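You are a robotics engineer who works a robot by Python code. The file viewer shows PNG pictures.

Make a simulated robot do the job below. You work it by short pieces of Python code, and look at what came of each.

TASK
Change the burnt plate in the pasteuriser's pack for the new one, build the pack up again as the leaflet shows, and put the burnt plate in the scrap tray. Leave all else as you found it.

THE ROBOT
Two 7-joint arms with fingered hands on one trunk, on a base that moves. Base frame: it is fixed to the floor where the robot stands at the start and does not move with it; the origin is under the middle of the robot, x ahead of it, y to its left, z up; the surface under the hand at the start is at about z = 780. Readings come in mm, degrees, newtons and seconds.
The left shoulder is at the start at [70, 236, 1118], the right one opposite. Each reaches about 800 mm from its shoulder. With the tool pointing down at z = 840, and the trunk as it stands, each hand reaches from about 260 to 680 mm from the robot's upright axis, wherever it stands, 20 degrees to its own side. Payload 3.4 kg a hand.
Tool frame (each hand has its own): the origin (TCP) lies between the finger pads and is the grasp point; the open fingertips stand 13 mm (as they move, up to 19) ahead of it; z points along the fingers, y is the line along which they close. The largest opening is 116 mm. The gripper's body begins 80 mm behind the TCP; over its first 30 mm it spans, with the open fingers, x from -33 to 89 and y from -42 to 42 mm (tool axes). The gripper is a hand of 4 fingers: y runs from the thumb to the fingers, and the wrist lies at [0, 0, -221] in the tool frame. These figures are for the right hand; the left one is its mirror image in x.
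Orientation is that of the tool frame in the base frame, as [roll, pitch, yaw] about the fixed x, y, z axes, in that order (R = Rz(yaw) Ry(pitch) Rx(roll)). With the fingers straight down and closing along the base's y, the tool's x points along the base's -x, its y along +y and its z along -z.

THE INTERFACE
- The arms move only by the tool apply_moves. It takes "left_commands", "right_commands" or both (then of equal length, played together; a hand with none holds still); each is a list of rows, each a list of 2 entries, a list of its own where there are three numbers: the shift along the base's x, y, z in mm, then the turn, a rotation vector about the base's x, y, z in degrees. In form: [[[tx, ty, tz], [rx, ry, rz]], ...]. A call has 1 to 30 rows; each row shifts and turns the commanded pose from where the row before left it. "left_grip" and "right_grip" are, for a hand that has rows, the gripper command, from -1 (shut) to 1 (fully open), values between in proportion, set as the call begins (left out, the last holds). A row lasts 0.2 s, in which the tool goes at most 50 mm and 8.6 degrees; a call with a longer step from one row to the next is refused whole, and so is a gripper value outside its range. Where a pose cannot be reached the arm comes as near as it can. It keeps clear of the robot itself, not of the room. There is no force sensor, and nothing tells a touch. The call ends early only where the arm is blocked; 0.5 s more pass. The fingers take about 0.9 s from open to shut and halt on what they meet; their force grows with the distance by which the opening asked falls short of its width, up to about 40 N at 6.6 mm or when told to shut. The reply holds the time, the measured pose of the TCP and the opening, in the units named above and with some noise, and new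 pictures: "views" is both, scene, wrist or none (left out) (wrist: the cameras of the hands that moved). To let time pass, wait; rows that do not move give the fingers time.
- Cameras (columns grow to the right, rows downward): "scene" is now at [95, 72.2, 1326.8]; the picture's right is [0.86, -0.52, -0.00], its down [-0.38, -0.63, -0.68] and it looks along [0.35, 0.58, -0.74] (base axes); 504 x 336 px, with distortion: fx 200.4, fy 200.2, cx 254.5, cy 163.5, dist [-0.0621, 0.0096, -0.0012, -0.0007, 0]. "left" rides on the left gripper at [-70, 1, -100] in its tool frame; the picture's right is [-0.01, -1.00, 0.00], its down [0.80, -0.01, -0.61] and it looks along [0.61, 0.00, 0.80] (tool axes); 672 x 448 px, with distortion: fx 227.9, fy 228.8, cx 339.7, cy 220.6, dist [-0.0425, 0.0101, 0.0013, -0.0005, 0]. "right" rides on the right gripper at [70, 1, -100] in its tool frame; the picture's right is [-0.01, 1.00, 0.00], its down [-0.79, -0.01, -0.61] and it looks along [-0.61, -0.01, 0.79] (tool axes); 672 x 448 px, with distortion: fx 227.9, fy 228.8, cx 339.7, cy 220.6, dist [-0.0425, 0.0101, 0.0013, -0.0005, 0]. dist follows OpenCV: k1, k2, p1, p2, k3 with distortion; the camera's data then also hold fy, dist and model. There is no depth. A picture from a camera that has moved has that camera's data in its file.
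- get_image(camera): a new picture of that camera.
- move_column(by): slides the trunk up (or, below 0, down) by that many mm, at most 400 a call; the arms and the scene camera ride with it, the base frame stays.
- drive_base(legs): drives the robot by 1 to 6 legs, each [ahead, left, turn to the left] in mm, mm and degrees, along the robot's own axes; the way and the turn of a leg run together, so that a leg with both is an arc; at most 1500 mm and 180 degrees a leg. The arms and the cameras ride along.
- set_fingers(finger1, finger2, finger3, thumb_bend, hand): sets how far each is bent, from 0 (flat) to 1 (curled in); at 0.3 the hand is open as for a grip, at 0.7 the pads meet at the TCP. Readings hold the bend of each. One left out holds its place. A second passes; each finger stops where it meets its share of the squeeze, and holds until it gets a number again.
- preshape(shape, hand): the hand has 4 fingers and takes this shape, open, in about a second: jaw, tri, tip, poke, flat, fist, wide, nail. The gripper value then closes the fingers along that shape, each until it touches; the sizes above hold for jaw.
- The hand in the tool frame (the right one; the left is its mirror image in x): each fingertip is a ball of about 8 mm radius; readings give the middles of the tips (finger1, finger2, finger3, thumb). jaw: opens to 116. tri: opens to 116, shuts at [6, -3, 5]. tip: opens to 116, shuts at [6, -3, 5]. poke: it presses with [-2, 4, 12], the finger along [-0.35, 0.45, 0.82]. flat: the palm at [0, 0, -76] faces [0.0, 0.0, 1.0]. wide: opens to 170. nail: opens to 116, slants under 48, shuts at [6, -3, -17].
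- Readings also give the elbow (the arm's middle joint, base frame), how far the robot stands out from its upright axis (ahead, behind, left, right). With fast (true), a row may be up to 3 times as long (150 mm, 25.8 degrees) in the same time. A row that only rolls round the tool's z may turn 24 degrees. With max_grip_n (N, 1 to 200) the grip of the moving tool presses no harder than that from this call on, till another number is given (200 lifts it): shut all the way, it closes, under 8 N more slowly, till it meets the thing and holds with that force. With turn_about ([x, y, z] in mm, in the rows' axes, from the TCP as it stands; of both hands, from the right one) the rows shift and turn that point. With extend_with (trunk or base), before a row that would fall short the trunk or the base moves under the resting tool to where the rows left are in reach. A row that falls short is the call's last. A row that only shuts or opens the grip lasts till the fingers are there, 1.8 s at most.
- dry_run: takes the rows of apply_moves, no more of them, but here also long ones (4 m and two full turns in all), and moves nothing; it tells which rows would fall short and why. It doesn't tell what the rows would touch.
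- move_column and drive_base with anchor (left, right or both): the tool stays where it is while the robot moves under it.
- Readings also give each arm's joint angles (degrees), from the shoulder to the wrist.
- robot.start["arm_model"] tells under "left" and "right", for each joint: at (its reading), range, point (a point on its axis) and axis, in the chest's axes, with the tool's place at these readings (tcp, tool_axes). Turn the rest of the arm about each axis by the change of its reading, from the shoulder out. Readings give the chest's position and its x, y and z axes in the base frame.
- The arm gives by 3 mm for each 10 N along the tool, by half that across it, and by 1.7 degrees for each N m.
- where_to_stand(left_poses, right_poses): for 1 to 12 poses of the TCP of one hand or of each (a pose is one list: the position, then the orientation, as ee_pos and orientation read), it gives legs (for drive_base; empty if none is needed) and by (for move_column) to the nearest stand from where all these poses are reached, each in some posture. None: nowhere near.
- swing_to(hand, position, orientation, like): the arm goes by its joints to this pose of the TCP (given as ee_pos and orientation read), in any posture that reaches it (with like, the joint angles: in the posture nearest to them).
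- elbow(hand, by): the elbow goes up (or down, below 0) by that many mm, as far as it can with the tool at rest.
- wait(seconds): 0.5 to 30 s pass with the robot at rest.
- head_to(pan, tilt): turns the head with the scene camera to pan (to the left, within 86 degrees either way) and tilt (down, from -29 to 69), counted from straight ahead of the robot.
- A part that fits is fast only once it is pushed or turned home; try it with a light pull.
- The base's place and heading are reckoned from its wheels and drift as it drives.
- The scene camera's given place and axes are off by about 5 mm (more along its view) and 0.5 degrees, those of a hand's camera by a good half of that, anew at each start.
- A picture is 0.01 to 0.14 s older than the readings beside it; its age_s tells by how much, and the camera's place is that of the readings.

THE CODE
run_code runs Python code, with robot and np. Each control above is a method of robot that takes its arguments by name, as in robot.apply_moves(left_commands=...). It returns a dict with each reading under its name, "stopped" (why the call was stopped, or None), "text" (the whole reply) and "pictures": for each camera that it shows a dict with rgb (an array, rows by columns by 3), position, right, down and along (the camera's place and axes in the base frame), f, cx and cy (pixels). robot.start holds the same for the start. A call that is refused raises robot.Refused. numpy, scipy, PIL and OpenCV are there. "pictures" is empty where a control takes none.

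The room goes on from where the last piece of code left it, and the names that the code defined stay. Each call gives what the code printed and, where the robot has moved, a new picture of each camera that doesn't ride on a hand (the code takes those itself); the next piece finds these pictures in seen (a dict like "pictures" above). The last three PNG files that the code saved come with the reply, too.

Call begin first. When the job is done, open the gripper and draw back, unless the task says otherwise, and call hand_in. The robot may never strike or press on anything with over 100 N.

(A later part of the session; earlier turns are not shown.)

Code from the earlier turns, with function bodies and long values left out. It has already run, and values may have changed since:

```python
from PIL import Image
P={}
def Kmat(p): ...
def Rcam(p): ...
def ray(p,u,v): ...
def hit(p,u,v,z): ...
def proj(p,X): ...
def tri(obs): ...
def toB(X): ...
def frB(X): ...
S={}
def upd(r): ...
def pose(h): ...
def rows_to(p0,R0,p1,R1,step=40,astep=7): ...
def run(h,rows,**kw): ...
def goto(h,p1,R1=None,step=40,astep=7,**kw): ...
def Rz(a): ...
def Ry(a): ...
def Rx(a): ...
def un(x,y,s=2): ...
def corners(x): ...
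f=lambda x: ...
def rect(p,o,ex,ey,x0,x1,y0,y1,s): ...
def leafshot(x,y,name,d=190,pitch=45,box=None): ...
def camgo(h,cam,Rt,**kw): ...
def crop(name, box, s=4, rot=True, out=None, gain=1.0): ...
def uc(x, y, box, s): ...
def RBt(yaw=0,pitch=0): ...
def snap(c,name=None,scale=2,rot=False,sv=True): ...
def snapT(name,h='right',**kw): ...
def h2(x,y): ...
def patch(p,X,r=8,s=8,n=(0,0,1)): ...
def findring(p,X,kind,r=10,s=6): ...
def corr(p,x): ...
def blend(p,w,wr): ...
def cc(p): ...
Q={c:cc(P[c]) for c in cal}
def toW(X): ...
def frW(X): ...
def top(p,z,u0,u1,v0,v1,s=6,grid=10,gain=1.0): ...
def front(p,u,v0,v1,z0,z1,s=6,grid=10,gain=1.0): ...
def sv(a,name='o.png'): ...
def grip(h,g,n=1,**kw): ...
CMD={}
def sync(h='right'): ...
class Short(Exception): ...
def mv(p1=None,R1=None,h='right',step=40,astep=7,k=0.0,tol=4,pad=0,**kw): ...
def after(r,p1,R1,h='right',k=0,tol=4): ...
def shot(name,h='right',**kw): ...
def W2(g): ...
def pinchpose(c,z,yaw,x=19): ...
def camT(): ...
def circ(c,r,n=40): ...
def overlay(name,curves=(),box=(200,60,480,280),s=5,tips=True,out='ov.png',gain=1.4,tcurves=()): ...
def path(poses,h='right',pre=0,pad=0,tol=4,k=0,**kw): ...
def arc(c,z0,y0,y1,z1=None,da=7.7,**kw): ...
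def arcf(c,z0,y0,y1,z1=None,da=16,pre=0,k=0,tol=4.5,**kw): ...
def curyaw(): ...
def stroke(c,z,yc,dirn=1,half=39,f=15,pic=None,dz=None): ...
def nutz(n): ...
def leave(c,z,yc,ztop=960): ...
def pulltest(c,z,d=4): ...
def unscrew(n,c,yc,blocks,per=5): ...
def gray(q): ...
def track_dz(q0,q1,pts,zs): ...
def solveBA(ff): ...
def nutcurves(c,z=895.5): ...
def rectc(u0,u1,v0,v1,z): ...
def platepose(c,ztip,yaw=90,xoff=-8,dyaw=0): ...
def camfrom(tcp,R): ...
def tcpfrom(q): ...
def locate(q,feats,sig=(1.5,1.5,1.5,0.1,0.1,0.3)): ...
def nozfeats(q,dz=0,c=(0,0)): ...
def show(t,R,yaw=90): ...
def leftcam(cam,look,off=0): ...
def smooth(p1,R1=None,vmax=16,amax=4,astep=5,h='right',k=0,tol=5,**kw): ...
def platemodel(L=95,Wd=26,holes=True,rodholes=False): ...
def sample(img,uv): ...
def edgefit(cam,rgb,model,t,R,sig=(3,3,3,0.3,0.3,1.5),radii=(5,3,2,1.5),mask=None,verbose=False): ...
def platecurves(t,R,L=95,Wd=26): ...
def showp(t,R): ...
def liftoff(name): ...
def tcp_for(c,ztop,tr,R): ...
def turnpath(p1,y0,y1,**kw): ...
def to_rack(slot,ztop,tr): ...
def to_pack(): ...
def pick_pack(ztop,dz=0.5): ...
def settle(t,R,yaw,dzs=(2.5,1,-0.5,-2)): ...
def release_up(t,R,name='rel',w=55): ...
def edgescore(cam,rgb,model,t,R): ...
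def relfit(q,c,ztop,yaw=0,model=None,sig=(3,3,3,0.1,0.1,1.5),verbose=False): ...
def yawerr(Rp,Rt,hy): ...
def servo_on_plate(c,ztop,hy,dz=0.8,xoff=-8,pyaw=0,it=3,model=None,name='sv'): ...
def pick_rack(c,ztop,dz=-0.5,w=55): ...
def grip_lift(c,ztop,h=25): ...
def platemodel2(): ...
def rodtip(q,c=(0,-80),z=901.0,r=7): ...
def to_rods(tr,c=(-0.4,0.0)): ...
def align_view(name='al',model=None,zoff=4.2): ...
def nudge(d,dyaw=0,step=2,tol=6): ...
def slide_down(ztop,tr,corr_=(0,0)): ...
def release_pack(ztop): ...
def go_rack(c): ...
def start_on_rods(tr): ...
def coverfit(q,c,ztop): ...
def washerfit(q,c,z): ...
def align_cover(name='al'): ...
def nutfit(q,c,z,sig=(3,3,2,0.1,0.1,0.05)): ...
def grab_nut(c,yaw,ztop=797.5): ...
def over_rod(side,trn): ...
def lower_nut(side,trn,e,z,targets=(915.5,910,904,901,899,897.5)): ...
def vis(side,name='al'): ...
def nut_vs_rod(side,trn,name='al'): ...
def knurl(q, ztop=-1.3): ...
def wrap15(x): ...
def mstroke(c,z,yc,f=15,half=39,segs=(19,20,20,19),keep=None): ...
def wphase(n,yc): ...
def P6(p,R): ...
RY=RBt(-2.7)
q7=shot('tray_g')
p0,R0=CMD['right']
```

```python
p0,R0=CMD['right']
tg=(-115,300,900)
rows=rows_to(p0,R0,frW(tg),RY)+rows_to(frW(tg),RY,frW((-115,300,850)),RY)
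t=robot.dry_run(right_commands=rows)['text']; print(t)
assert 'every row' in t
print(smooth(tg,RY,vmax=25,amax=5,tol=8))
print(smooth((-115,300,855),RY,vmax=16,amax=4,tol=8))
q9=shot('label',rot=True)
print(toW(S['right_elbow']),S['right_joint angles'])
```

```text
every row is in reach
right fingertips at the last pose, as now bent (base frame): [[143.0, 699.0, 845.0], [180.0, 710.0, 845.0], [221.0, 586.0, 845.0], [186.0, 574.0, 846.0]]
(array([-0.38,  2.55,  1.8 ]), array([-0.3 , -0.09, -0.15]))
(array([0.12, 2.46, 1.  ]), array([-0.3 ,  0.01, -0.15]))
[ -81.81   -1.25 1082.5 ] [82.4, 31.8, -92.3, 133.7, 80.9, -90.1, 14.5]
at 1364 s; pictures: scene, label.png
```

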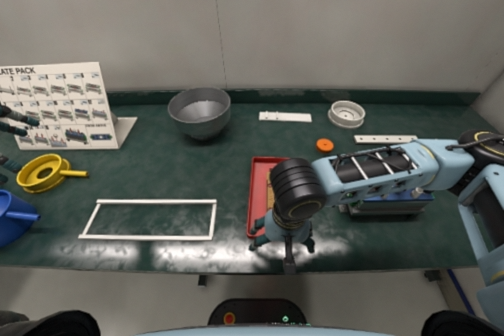

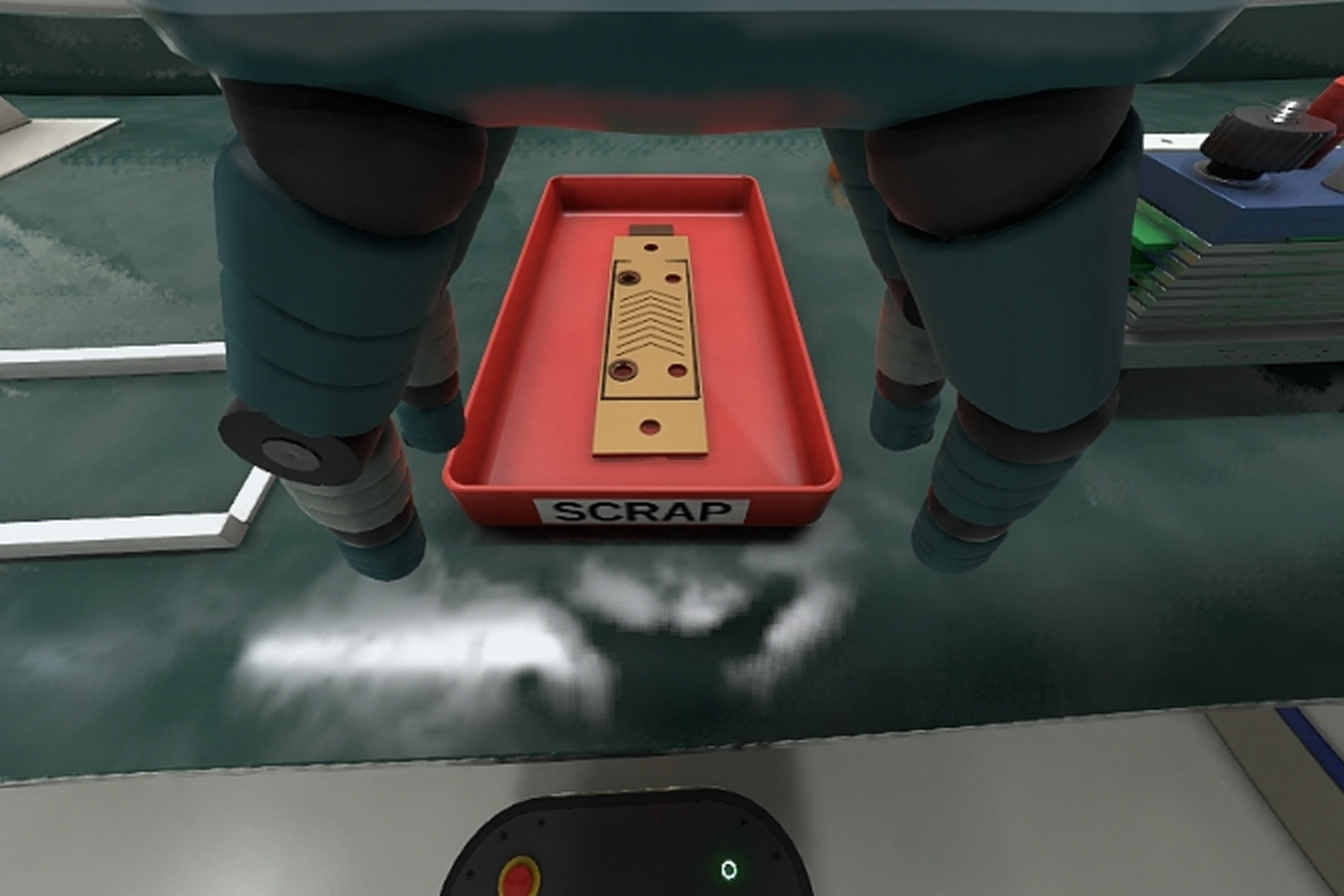

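```python
p0,R0=CMD['right']
way=[(-70,300,900),(-30,300,1000),(-30,0,1010)]
rows=[];pp=p0
for w in way: rows+=rows_to(pp,RY,frW(w),RY); pp=frW(w)
t=robot.dry_run(right_commands=rows)['text']; print(t)
assert 'every row' in t
for w in way: print(smooth(w,RY,vmax=25,amax=6,tol=8))
qa=shot('pack_end',rot=True)
print(list(P.keys()))
import os; print(sorted(os.listdir('.')))
```

```text
every row is in reach
right fingertips at the last pose, as now bent (base frame): [[330.0, 450.0, 1005.0], [366.0, 462.0, 1006.0], [407.0, 337.0, 1005.0], [372.0, 325.0, 1006.0]]
(array([-0.54,  3.9 ,  1.2 ]), array([-0.3 ,  0.01, -0.15]))
(array([-0.11,  3.2 ,  1.1 ]), array([-0.2 ,  0.01, -0.15]))
(array([-2.54,  2.15, -0.8 ]), array([-0.  , -0.1 , -0.05]))
['scene', 'left', 'right', 'h0', 'h1', 'h2', 'd1', 'lf0', 'lf1', 'la', 'lb', 'lc', 'ld', 'd2', 'r0', 'd3', 'r1', 'v0', 'v1', 'r2', 'c0', 'c1', 'c2', 'c3', 'c4', 'c5', 'c6', 'c7', 'c8', 'c9', 'c10', 'c11', 'c12', 'c13', 'f0', 'f1', 'n0', 'n1', 'n2', 'n3', 'n4', 'n5a', 'n5', 'n6', 'kn0', 'kn1', 'kn3', 'kn4', 'kn5', 'kn6', 'kl0', 'kl1', 'kl2', 'kl3', 'kl12', 'kl21', 'n7', 'b0', 'b1', 'b2', 'b3', 'kr0', 'kr1', 'kr2', 'rk0', 'rk1', 'rk2', 'rk3', 'cv0', 'cv1', 'cv2', 'cv3', 'l0', 'cvu20', 'cvu30', 'cvu41', 'l1', 'cvp0', 'cvp1', 'cvp2', 'cvp3', 'pk0', 'pk930', 'pk900', 'sv', 'g0', 'l2', 'g1', 'p9_900', 'p9_913', 'g2', 'rel', 'rel2', 'p8_900', 'p8_913', 'p7_900', 'p7_913', 'pk1', 'pb_900', 'pb_913', 'al', 'pk2', 'cq0', 'cq1', 'm1', 'm2', 'm3', 'm4', 'm5', 'm6', 'gn0', 'gn1', 'k0', 'k1', 'f2', 'n8', 'n9', 'n10', 'tr0', 'lookleft', 'held1', 'sc_tray', 'tray_a', 'tray_b', 'tray_c', 'tray_d', 'tray_e', 'sc2', 'tray_f', 'tray_g', 'tray_h', 'label', 'pack_end']
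['.link', '.mark', '.new', '.shown', 'b0.png', 'b1.png', 'c2.png', 'c4.png', 'c7.png', 'c_l0.png', 'c_l1.png', 'c_v0.png', 'c_v1.png', 'cq1.png', 'cv0.png', 'cv1.png', 'cv3.png', 'cvp1.png', 'cvp3.png', 'f0.png', 'f1.png', 'f2.png', 'g2.png', 'h0.png', 'h1.png', 'h2.png', 'held1.png', 'l0.png', 'la.png', 'label.png', 'lb.png', 'lc.png', 'ld.png', 'left.png', 'lf0.png', 'lf1.png', 'lookleft.png', 'm4.png', 'n0.png', 'n7.png', 'now.json', 'o.png', 'ov.png', 'pack_end.png', 'pics', 'pk0.png', 'pk1.png', 'pk2.png', 'pp.png', 'printed.txt', 'r0.png', 'r1.png', 'r2.png', 'right.png', 'rk0.png', 'sc2.png', 'sc_tray.png', 'scene.png', 't1.png', 't2.png', 'tr0.png', 'tray_a.png', 'tray_c.png', 'tray_e.png', 'tray_f.png', 'tray_g.png', 'tray_h.png', 'tray_top.png', 'v0.png', 'v1.png']
at 1371 s; pictures: scene, pack_end.png
```

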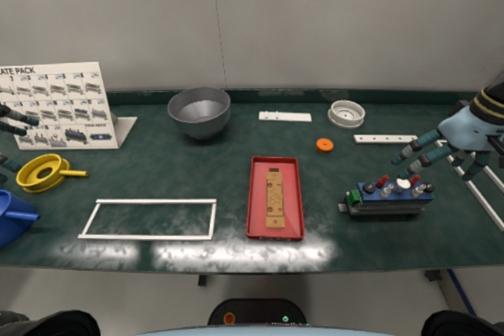

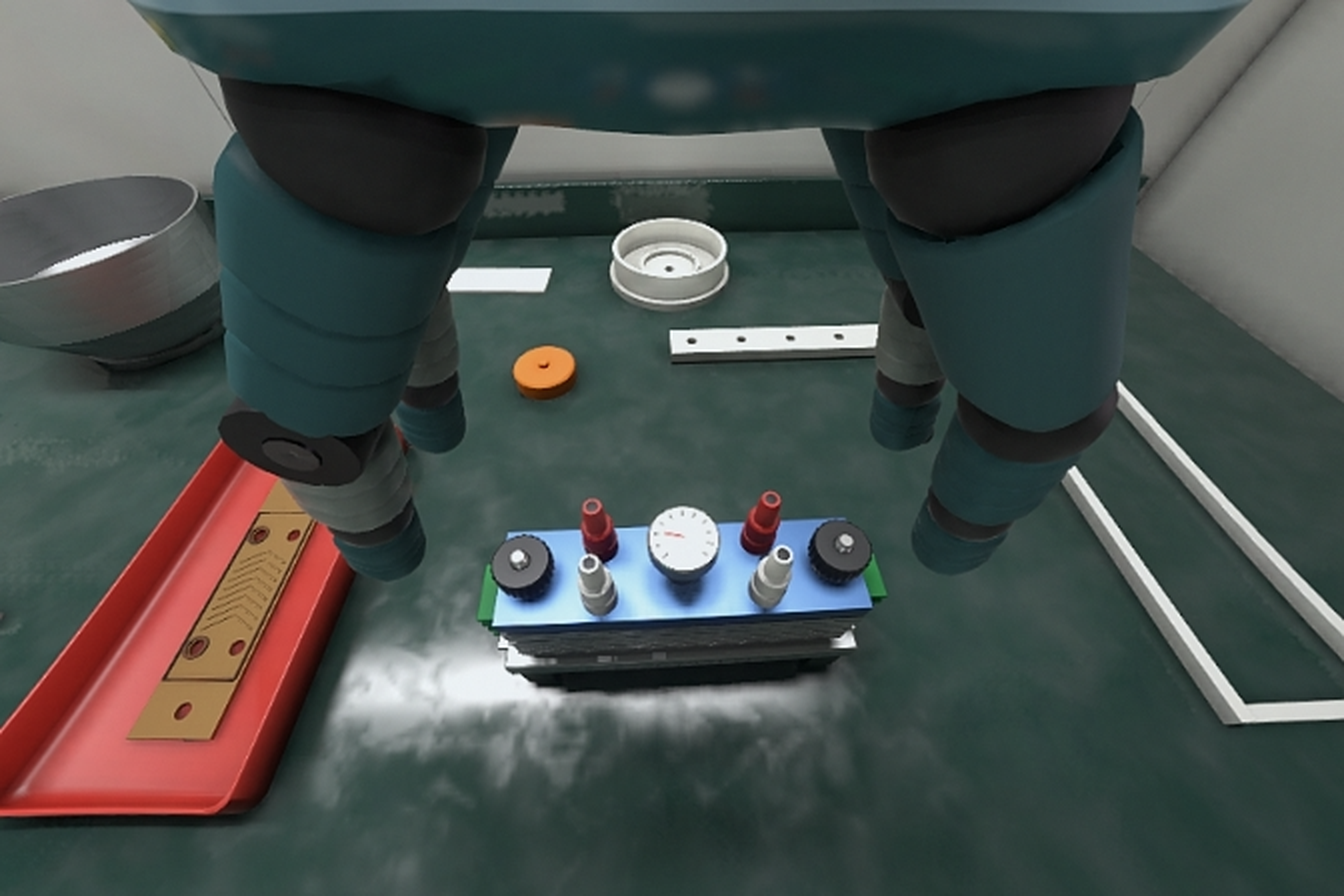

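```python
def big(n,rot=False,s=2):
    im=Image.fromarray(P[n]['rgb']); im=im.resize((im.width*s,im.height*s),Image.LANCZOS)
    return np.array(im.rotate(180) if rot else im)
sv(np.vstack([np.hstack([big('la',True),big('lb',True)]),np.hstack([big('lc',True),big('ld',True)])]),'leaf_all.png')
a=[front(Q[n] if n in Q else P[n],-27,-130,130,785,935,s=5) for n in ('f0','f2')]
sv(np.vstack(a),'front_cmp.png')
```

```text
at 1371 s; pictures: front_cmp.png
```

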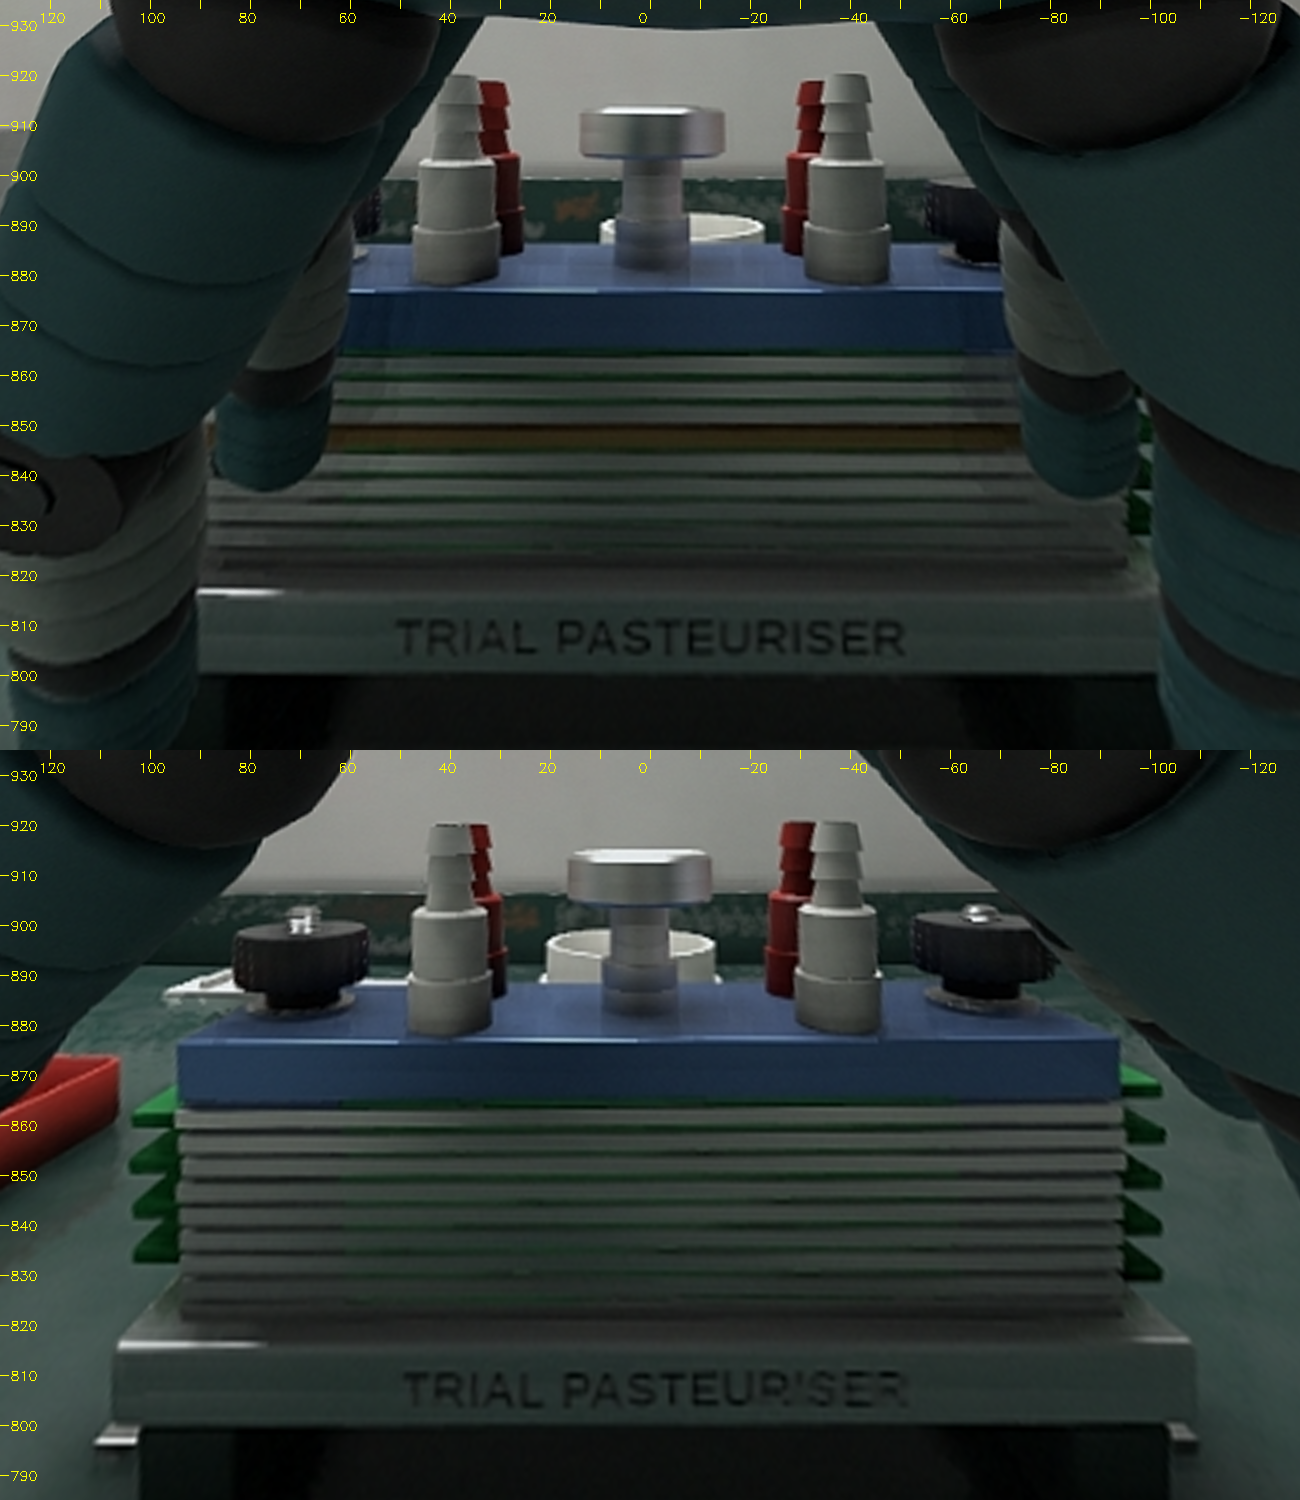

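```python
sv(big('lb',True),'leaf_b.png'); sv(big('lc',True),'leaf_c.png'); sv(big('ld',True),'leaf_d.png')
```

```text
at 1371 s; pictures: leaf_b.png, leaf_c.png, leaf_d.png
```

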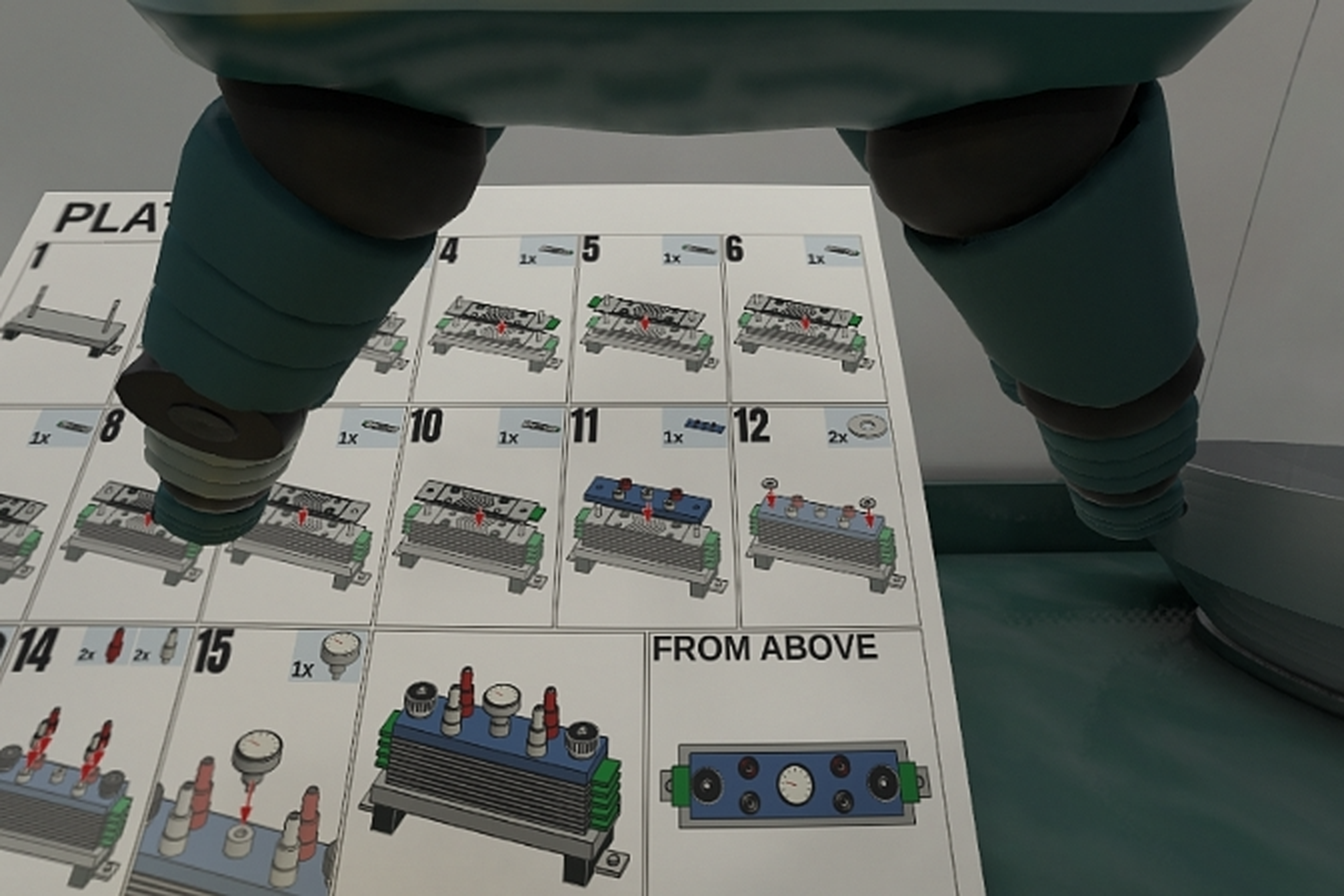

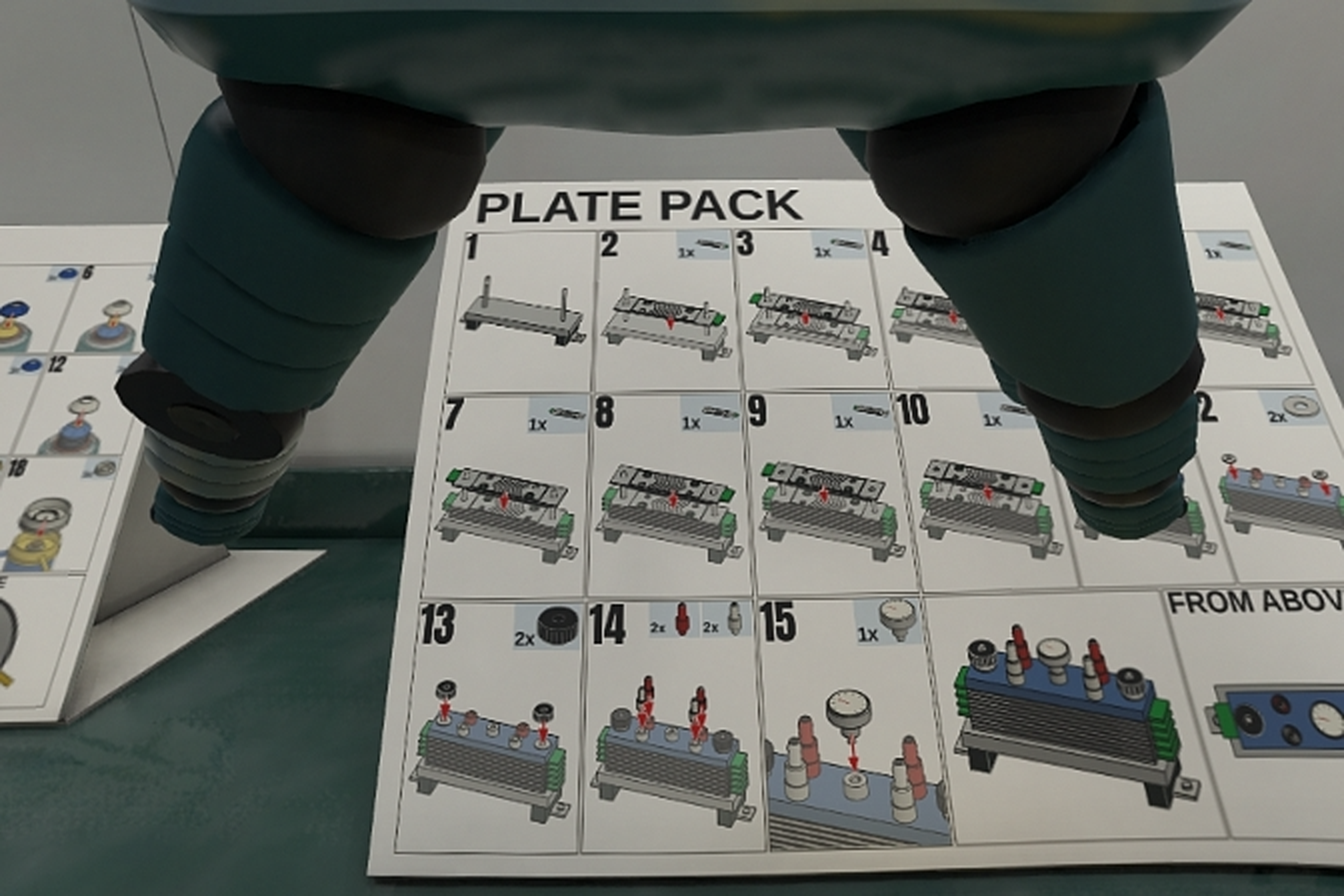

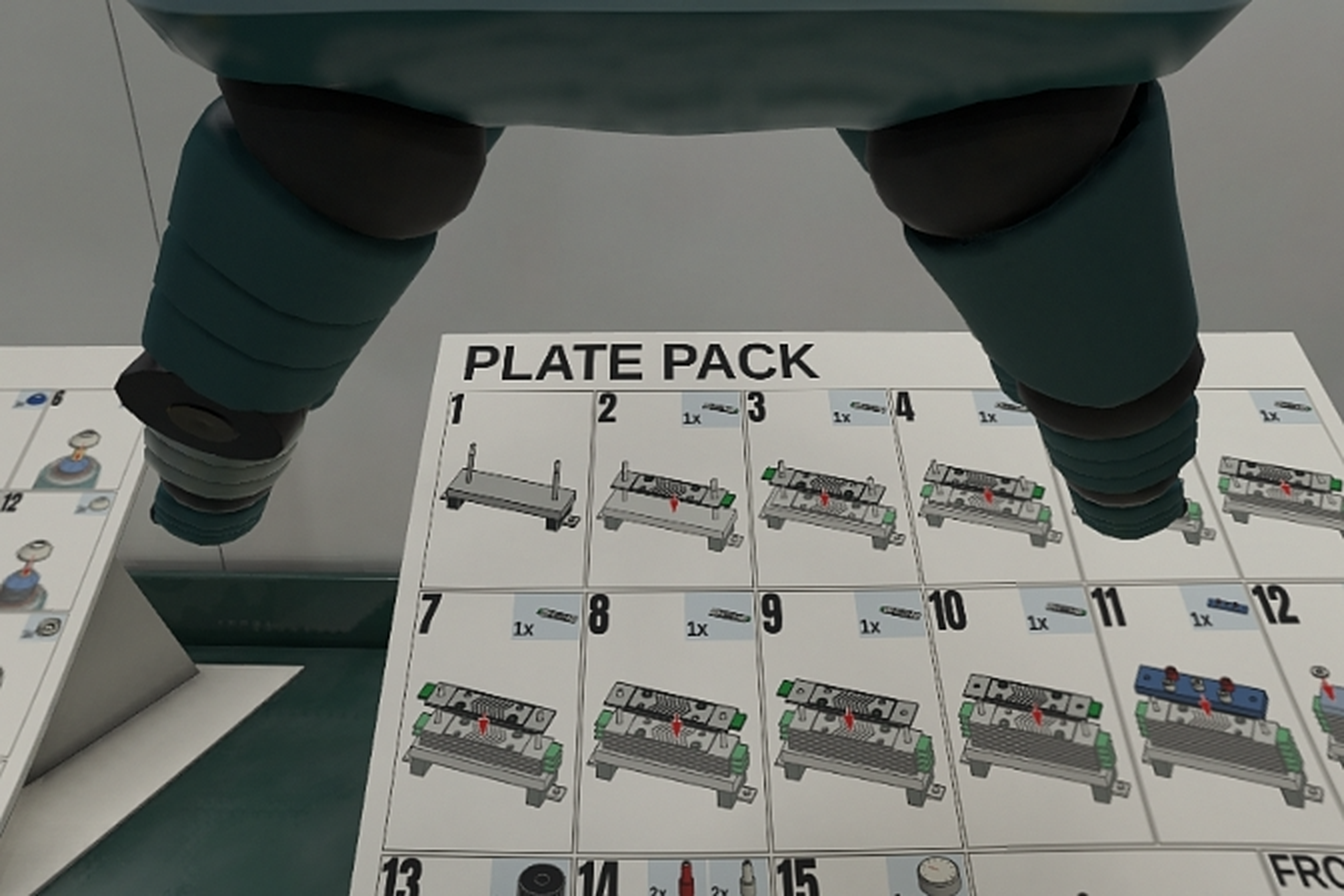

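```python
p0,R0=CMD['right']
for tg in [(-160,-120,1060),(-130,-120,1060),(-100,-120,1060)]:
    t=robot.dry_run(right_commands=rows_to(p0,R0,frW(tg),RY))['text']; print(tg,t)
    if 'every row' in t:
        print(smooth(tg,RY,vmax=25,amax=6,tol=10)); break
r=upd(robot.wait(seconds=2))
print(S['right_grip_width'],S['left_grip_width'],toW(S['right_ee_pos']),toW(S['left_ee_pos']))
upd(robot.head_to(pan=-15,tilt=50)); snap('scene','final')
```

```text
(-160, -120, 1060) every row is in reach
right fingertips at the last pose, as now bent (base frame): [[251.0, 291.0, 1056.0], [287.0, 303.0, 1057.0], [329.0, 177.0, 1056.0], [294.0, 166.0, 1057.0]]
(array([1.21, 1.63, 0.8 ]), array([-0.  , -0.1 , -0.05]))
114.6 115.8 [-158.86 -118.55 1060.7 ] [ -18.31  811.6  1068.5 ]
at 1377 s; pictures: scene, final.png
```

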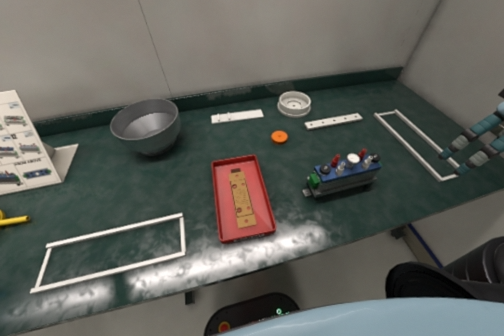

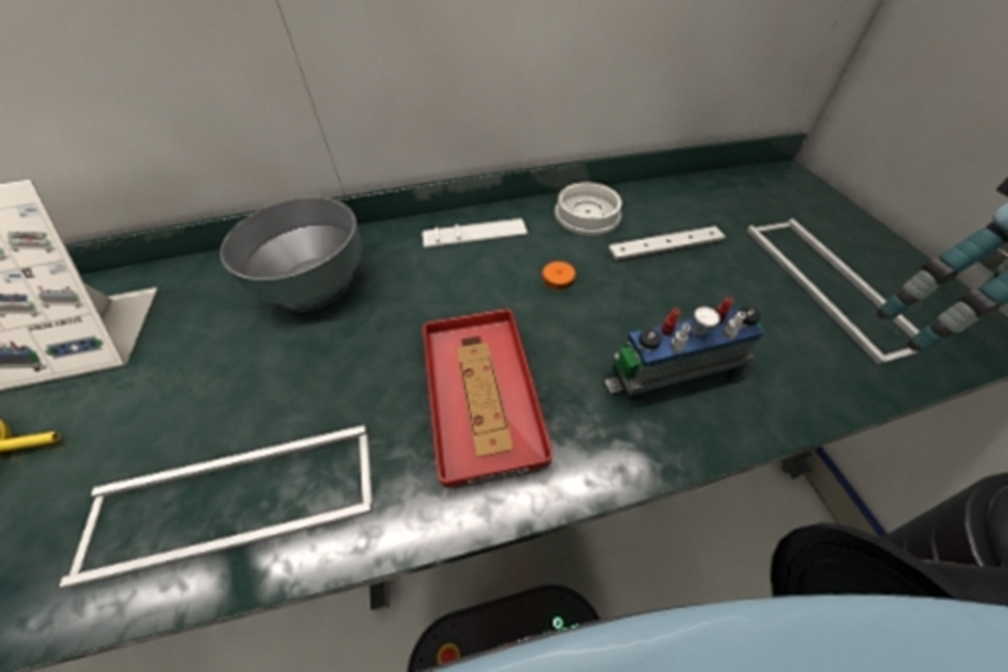

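Request:
hand_in()

```text
Handed in.
```

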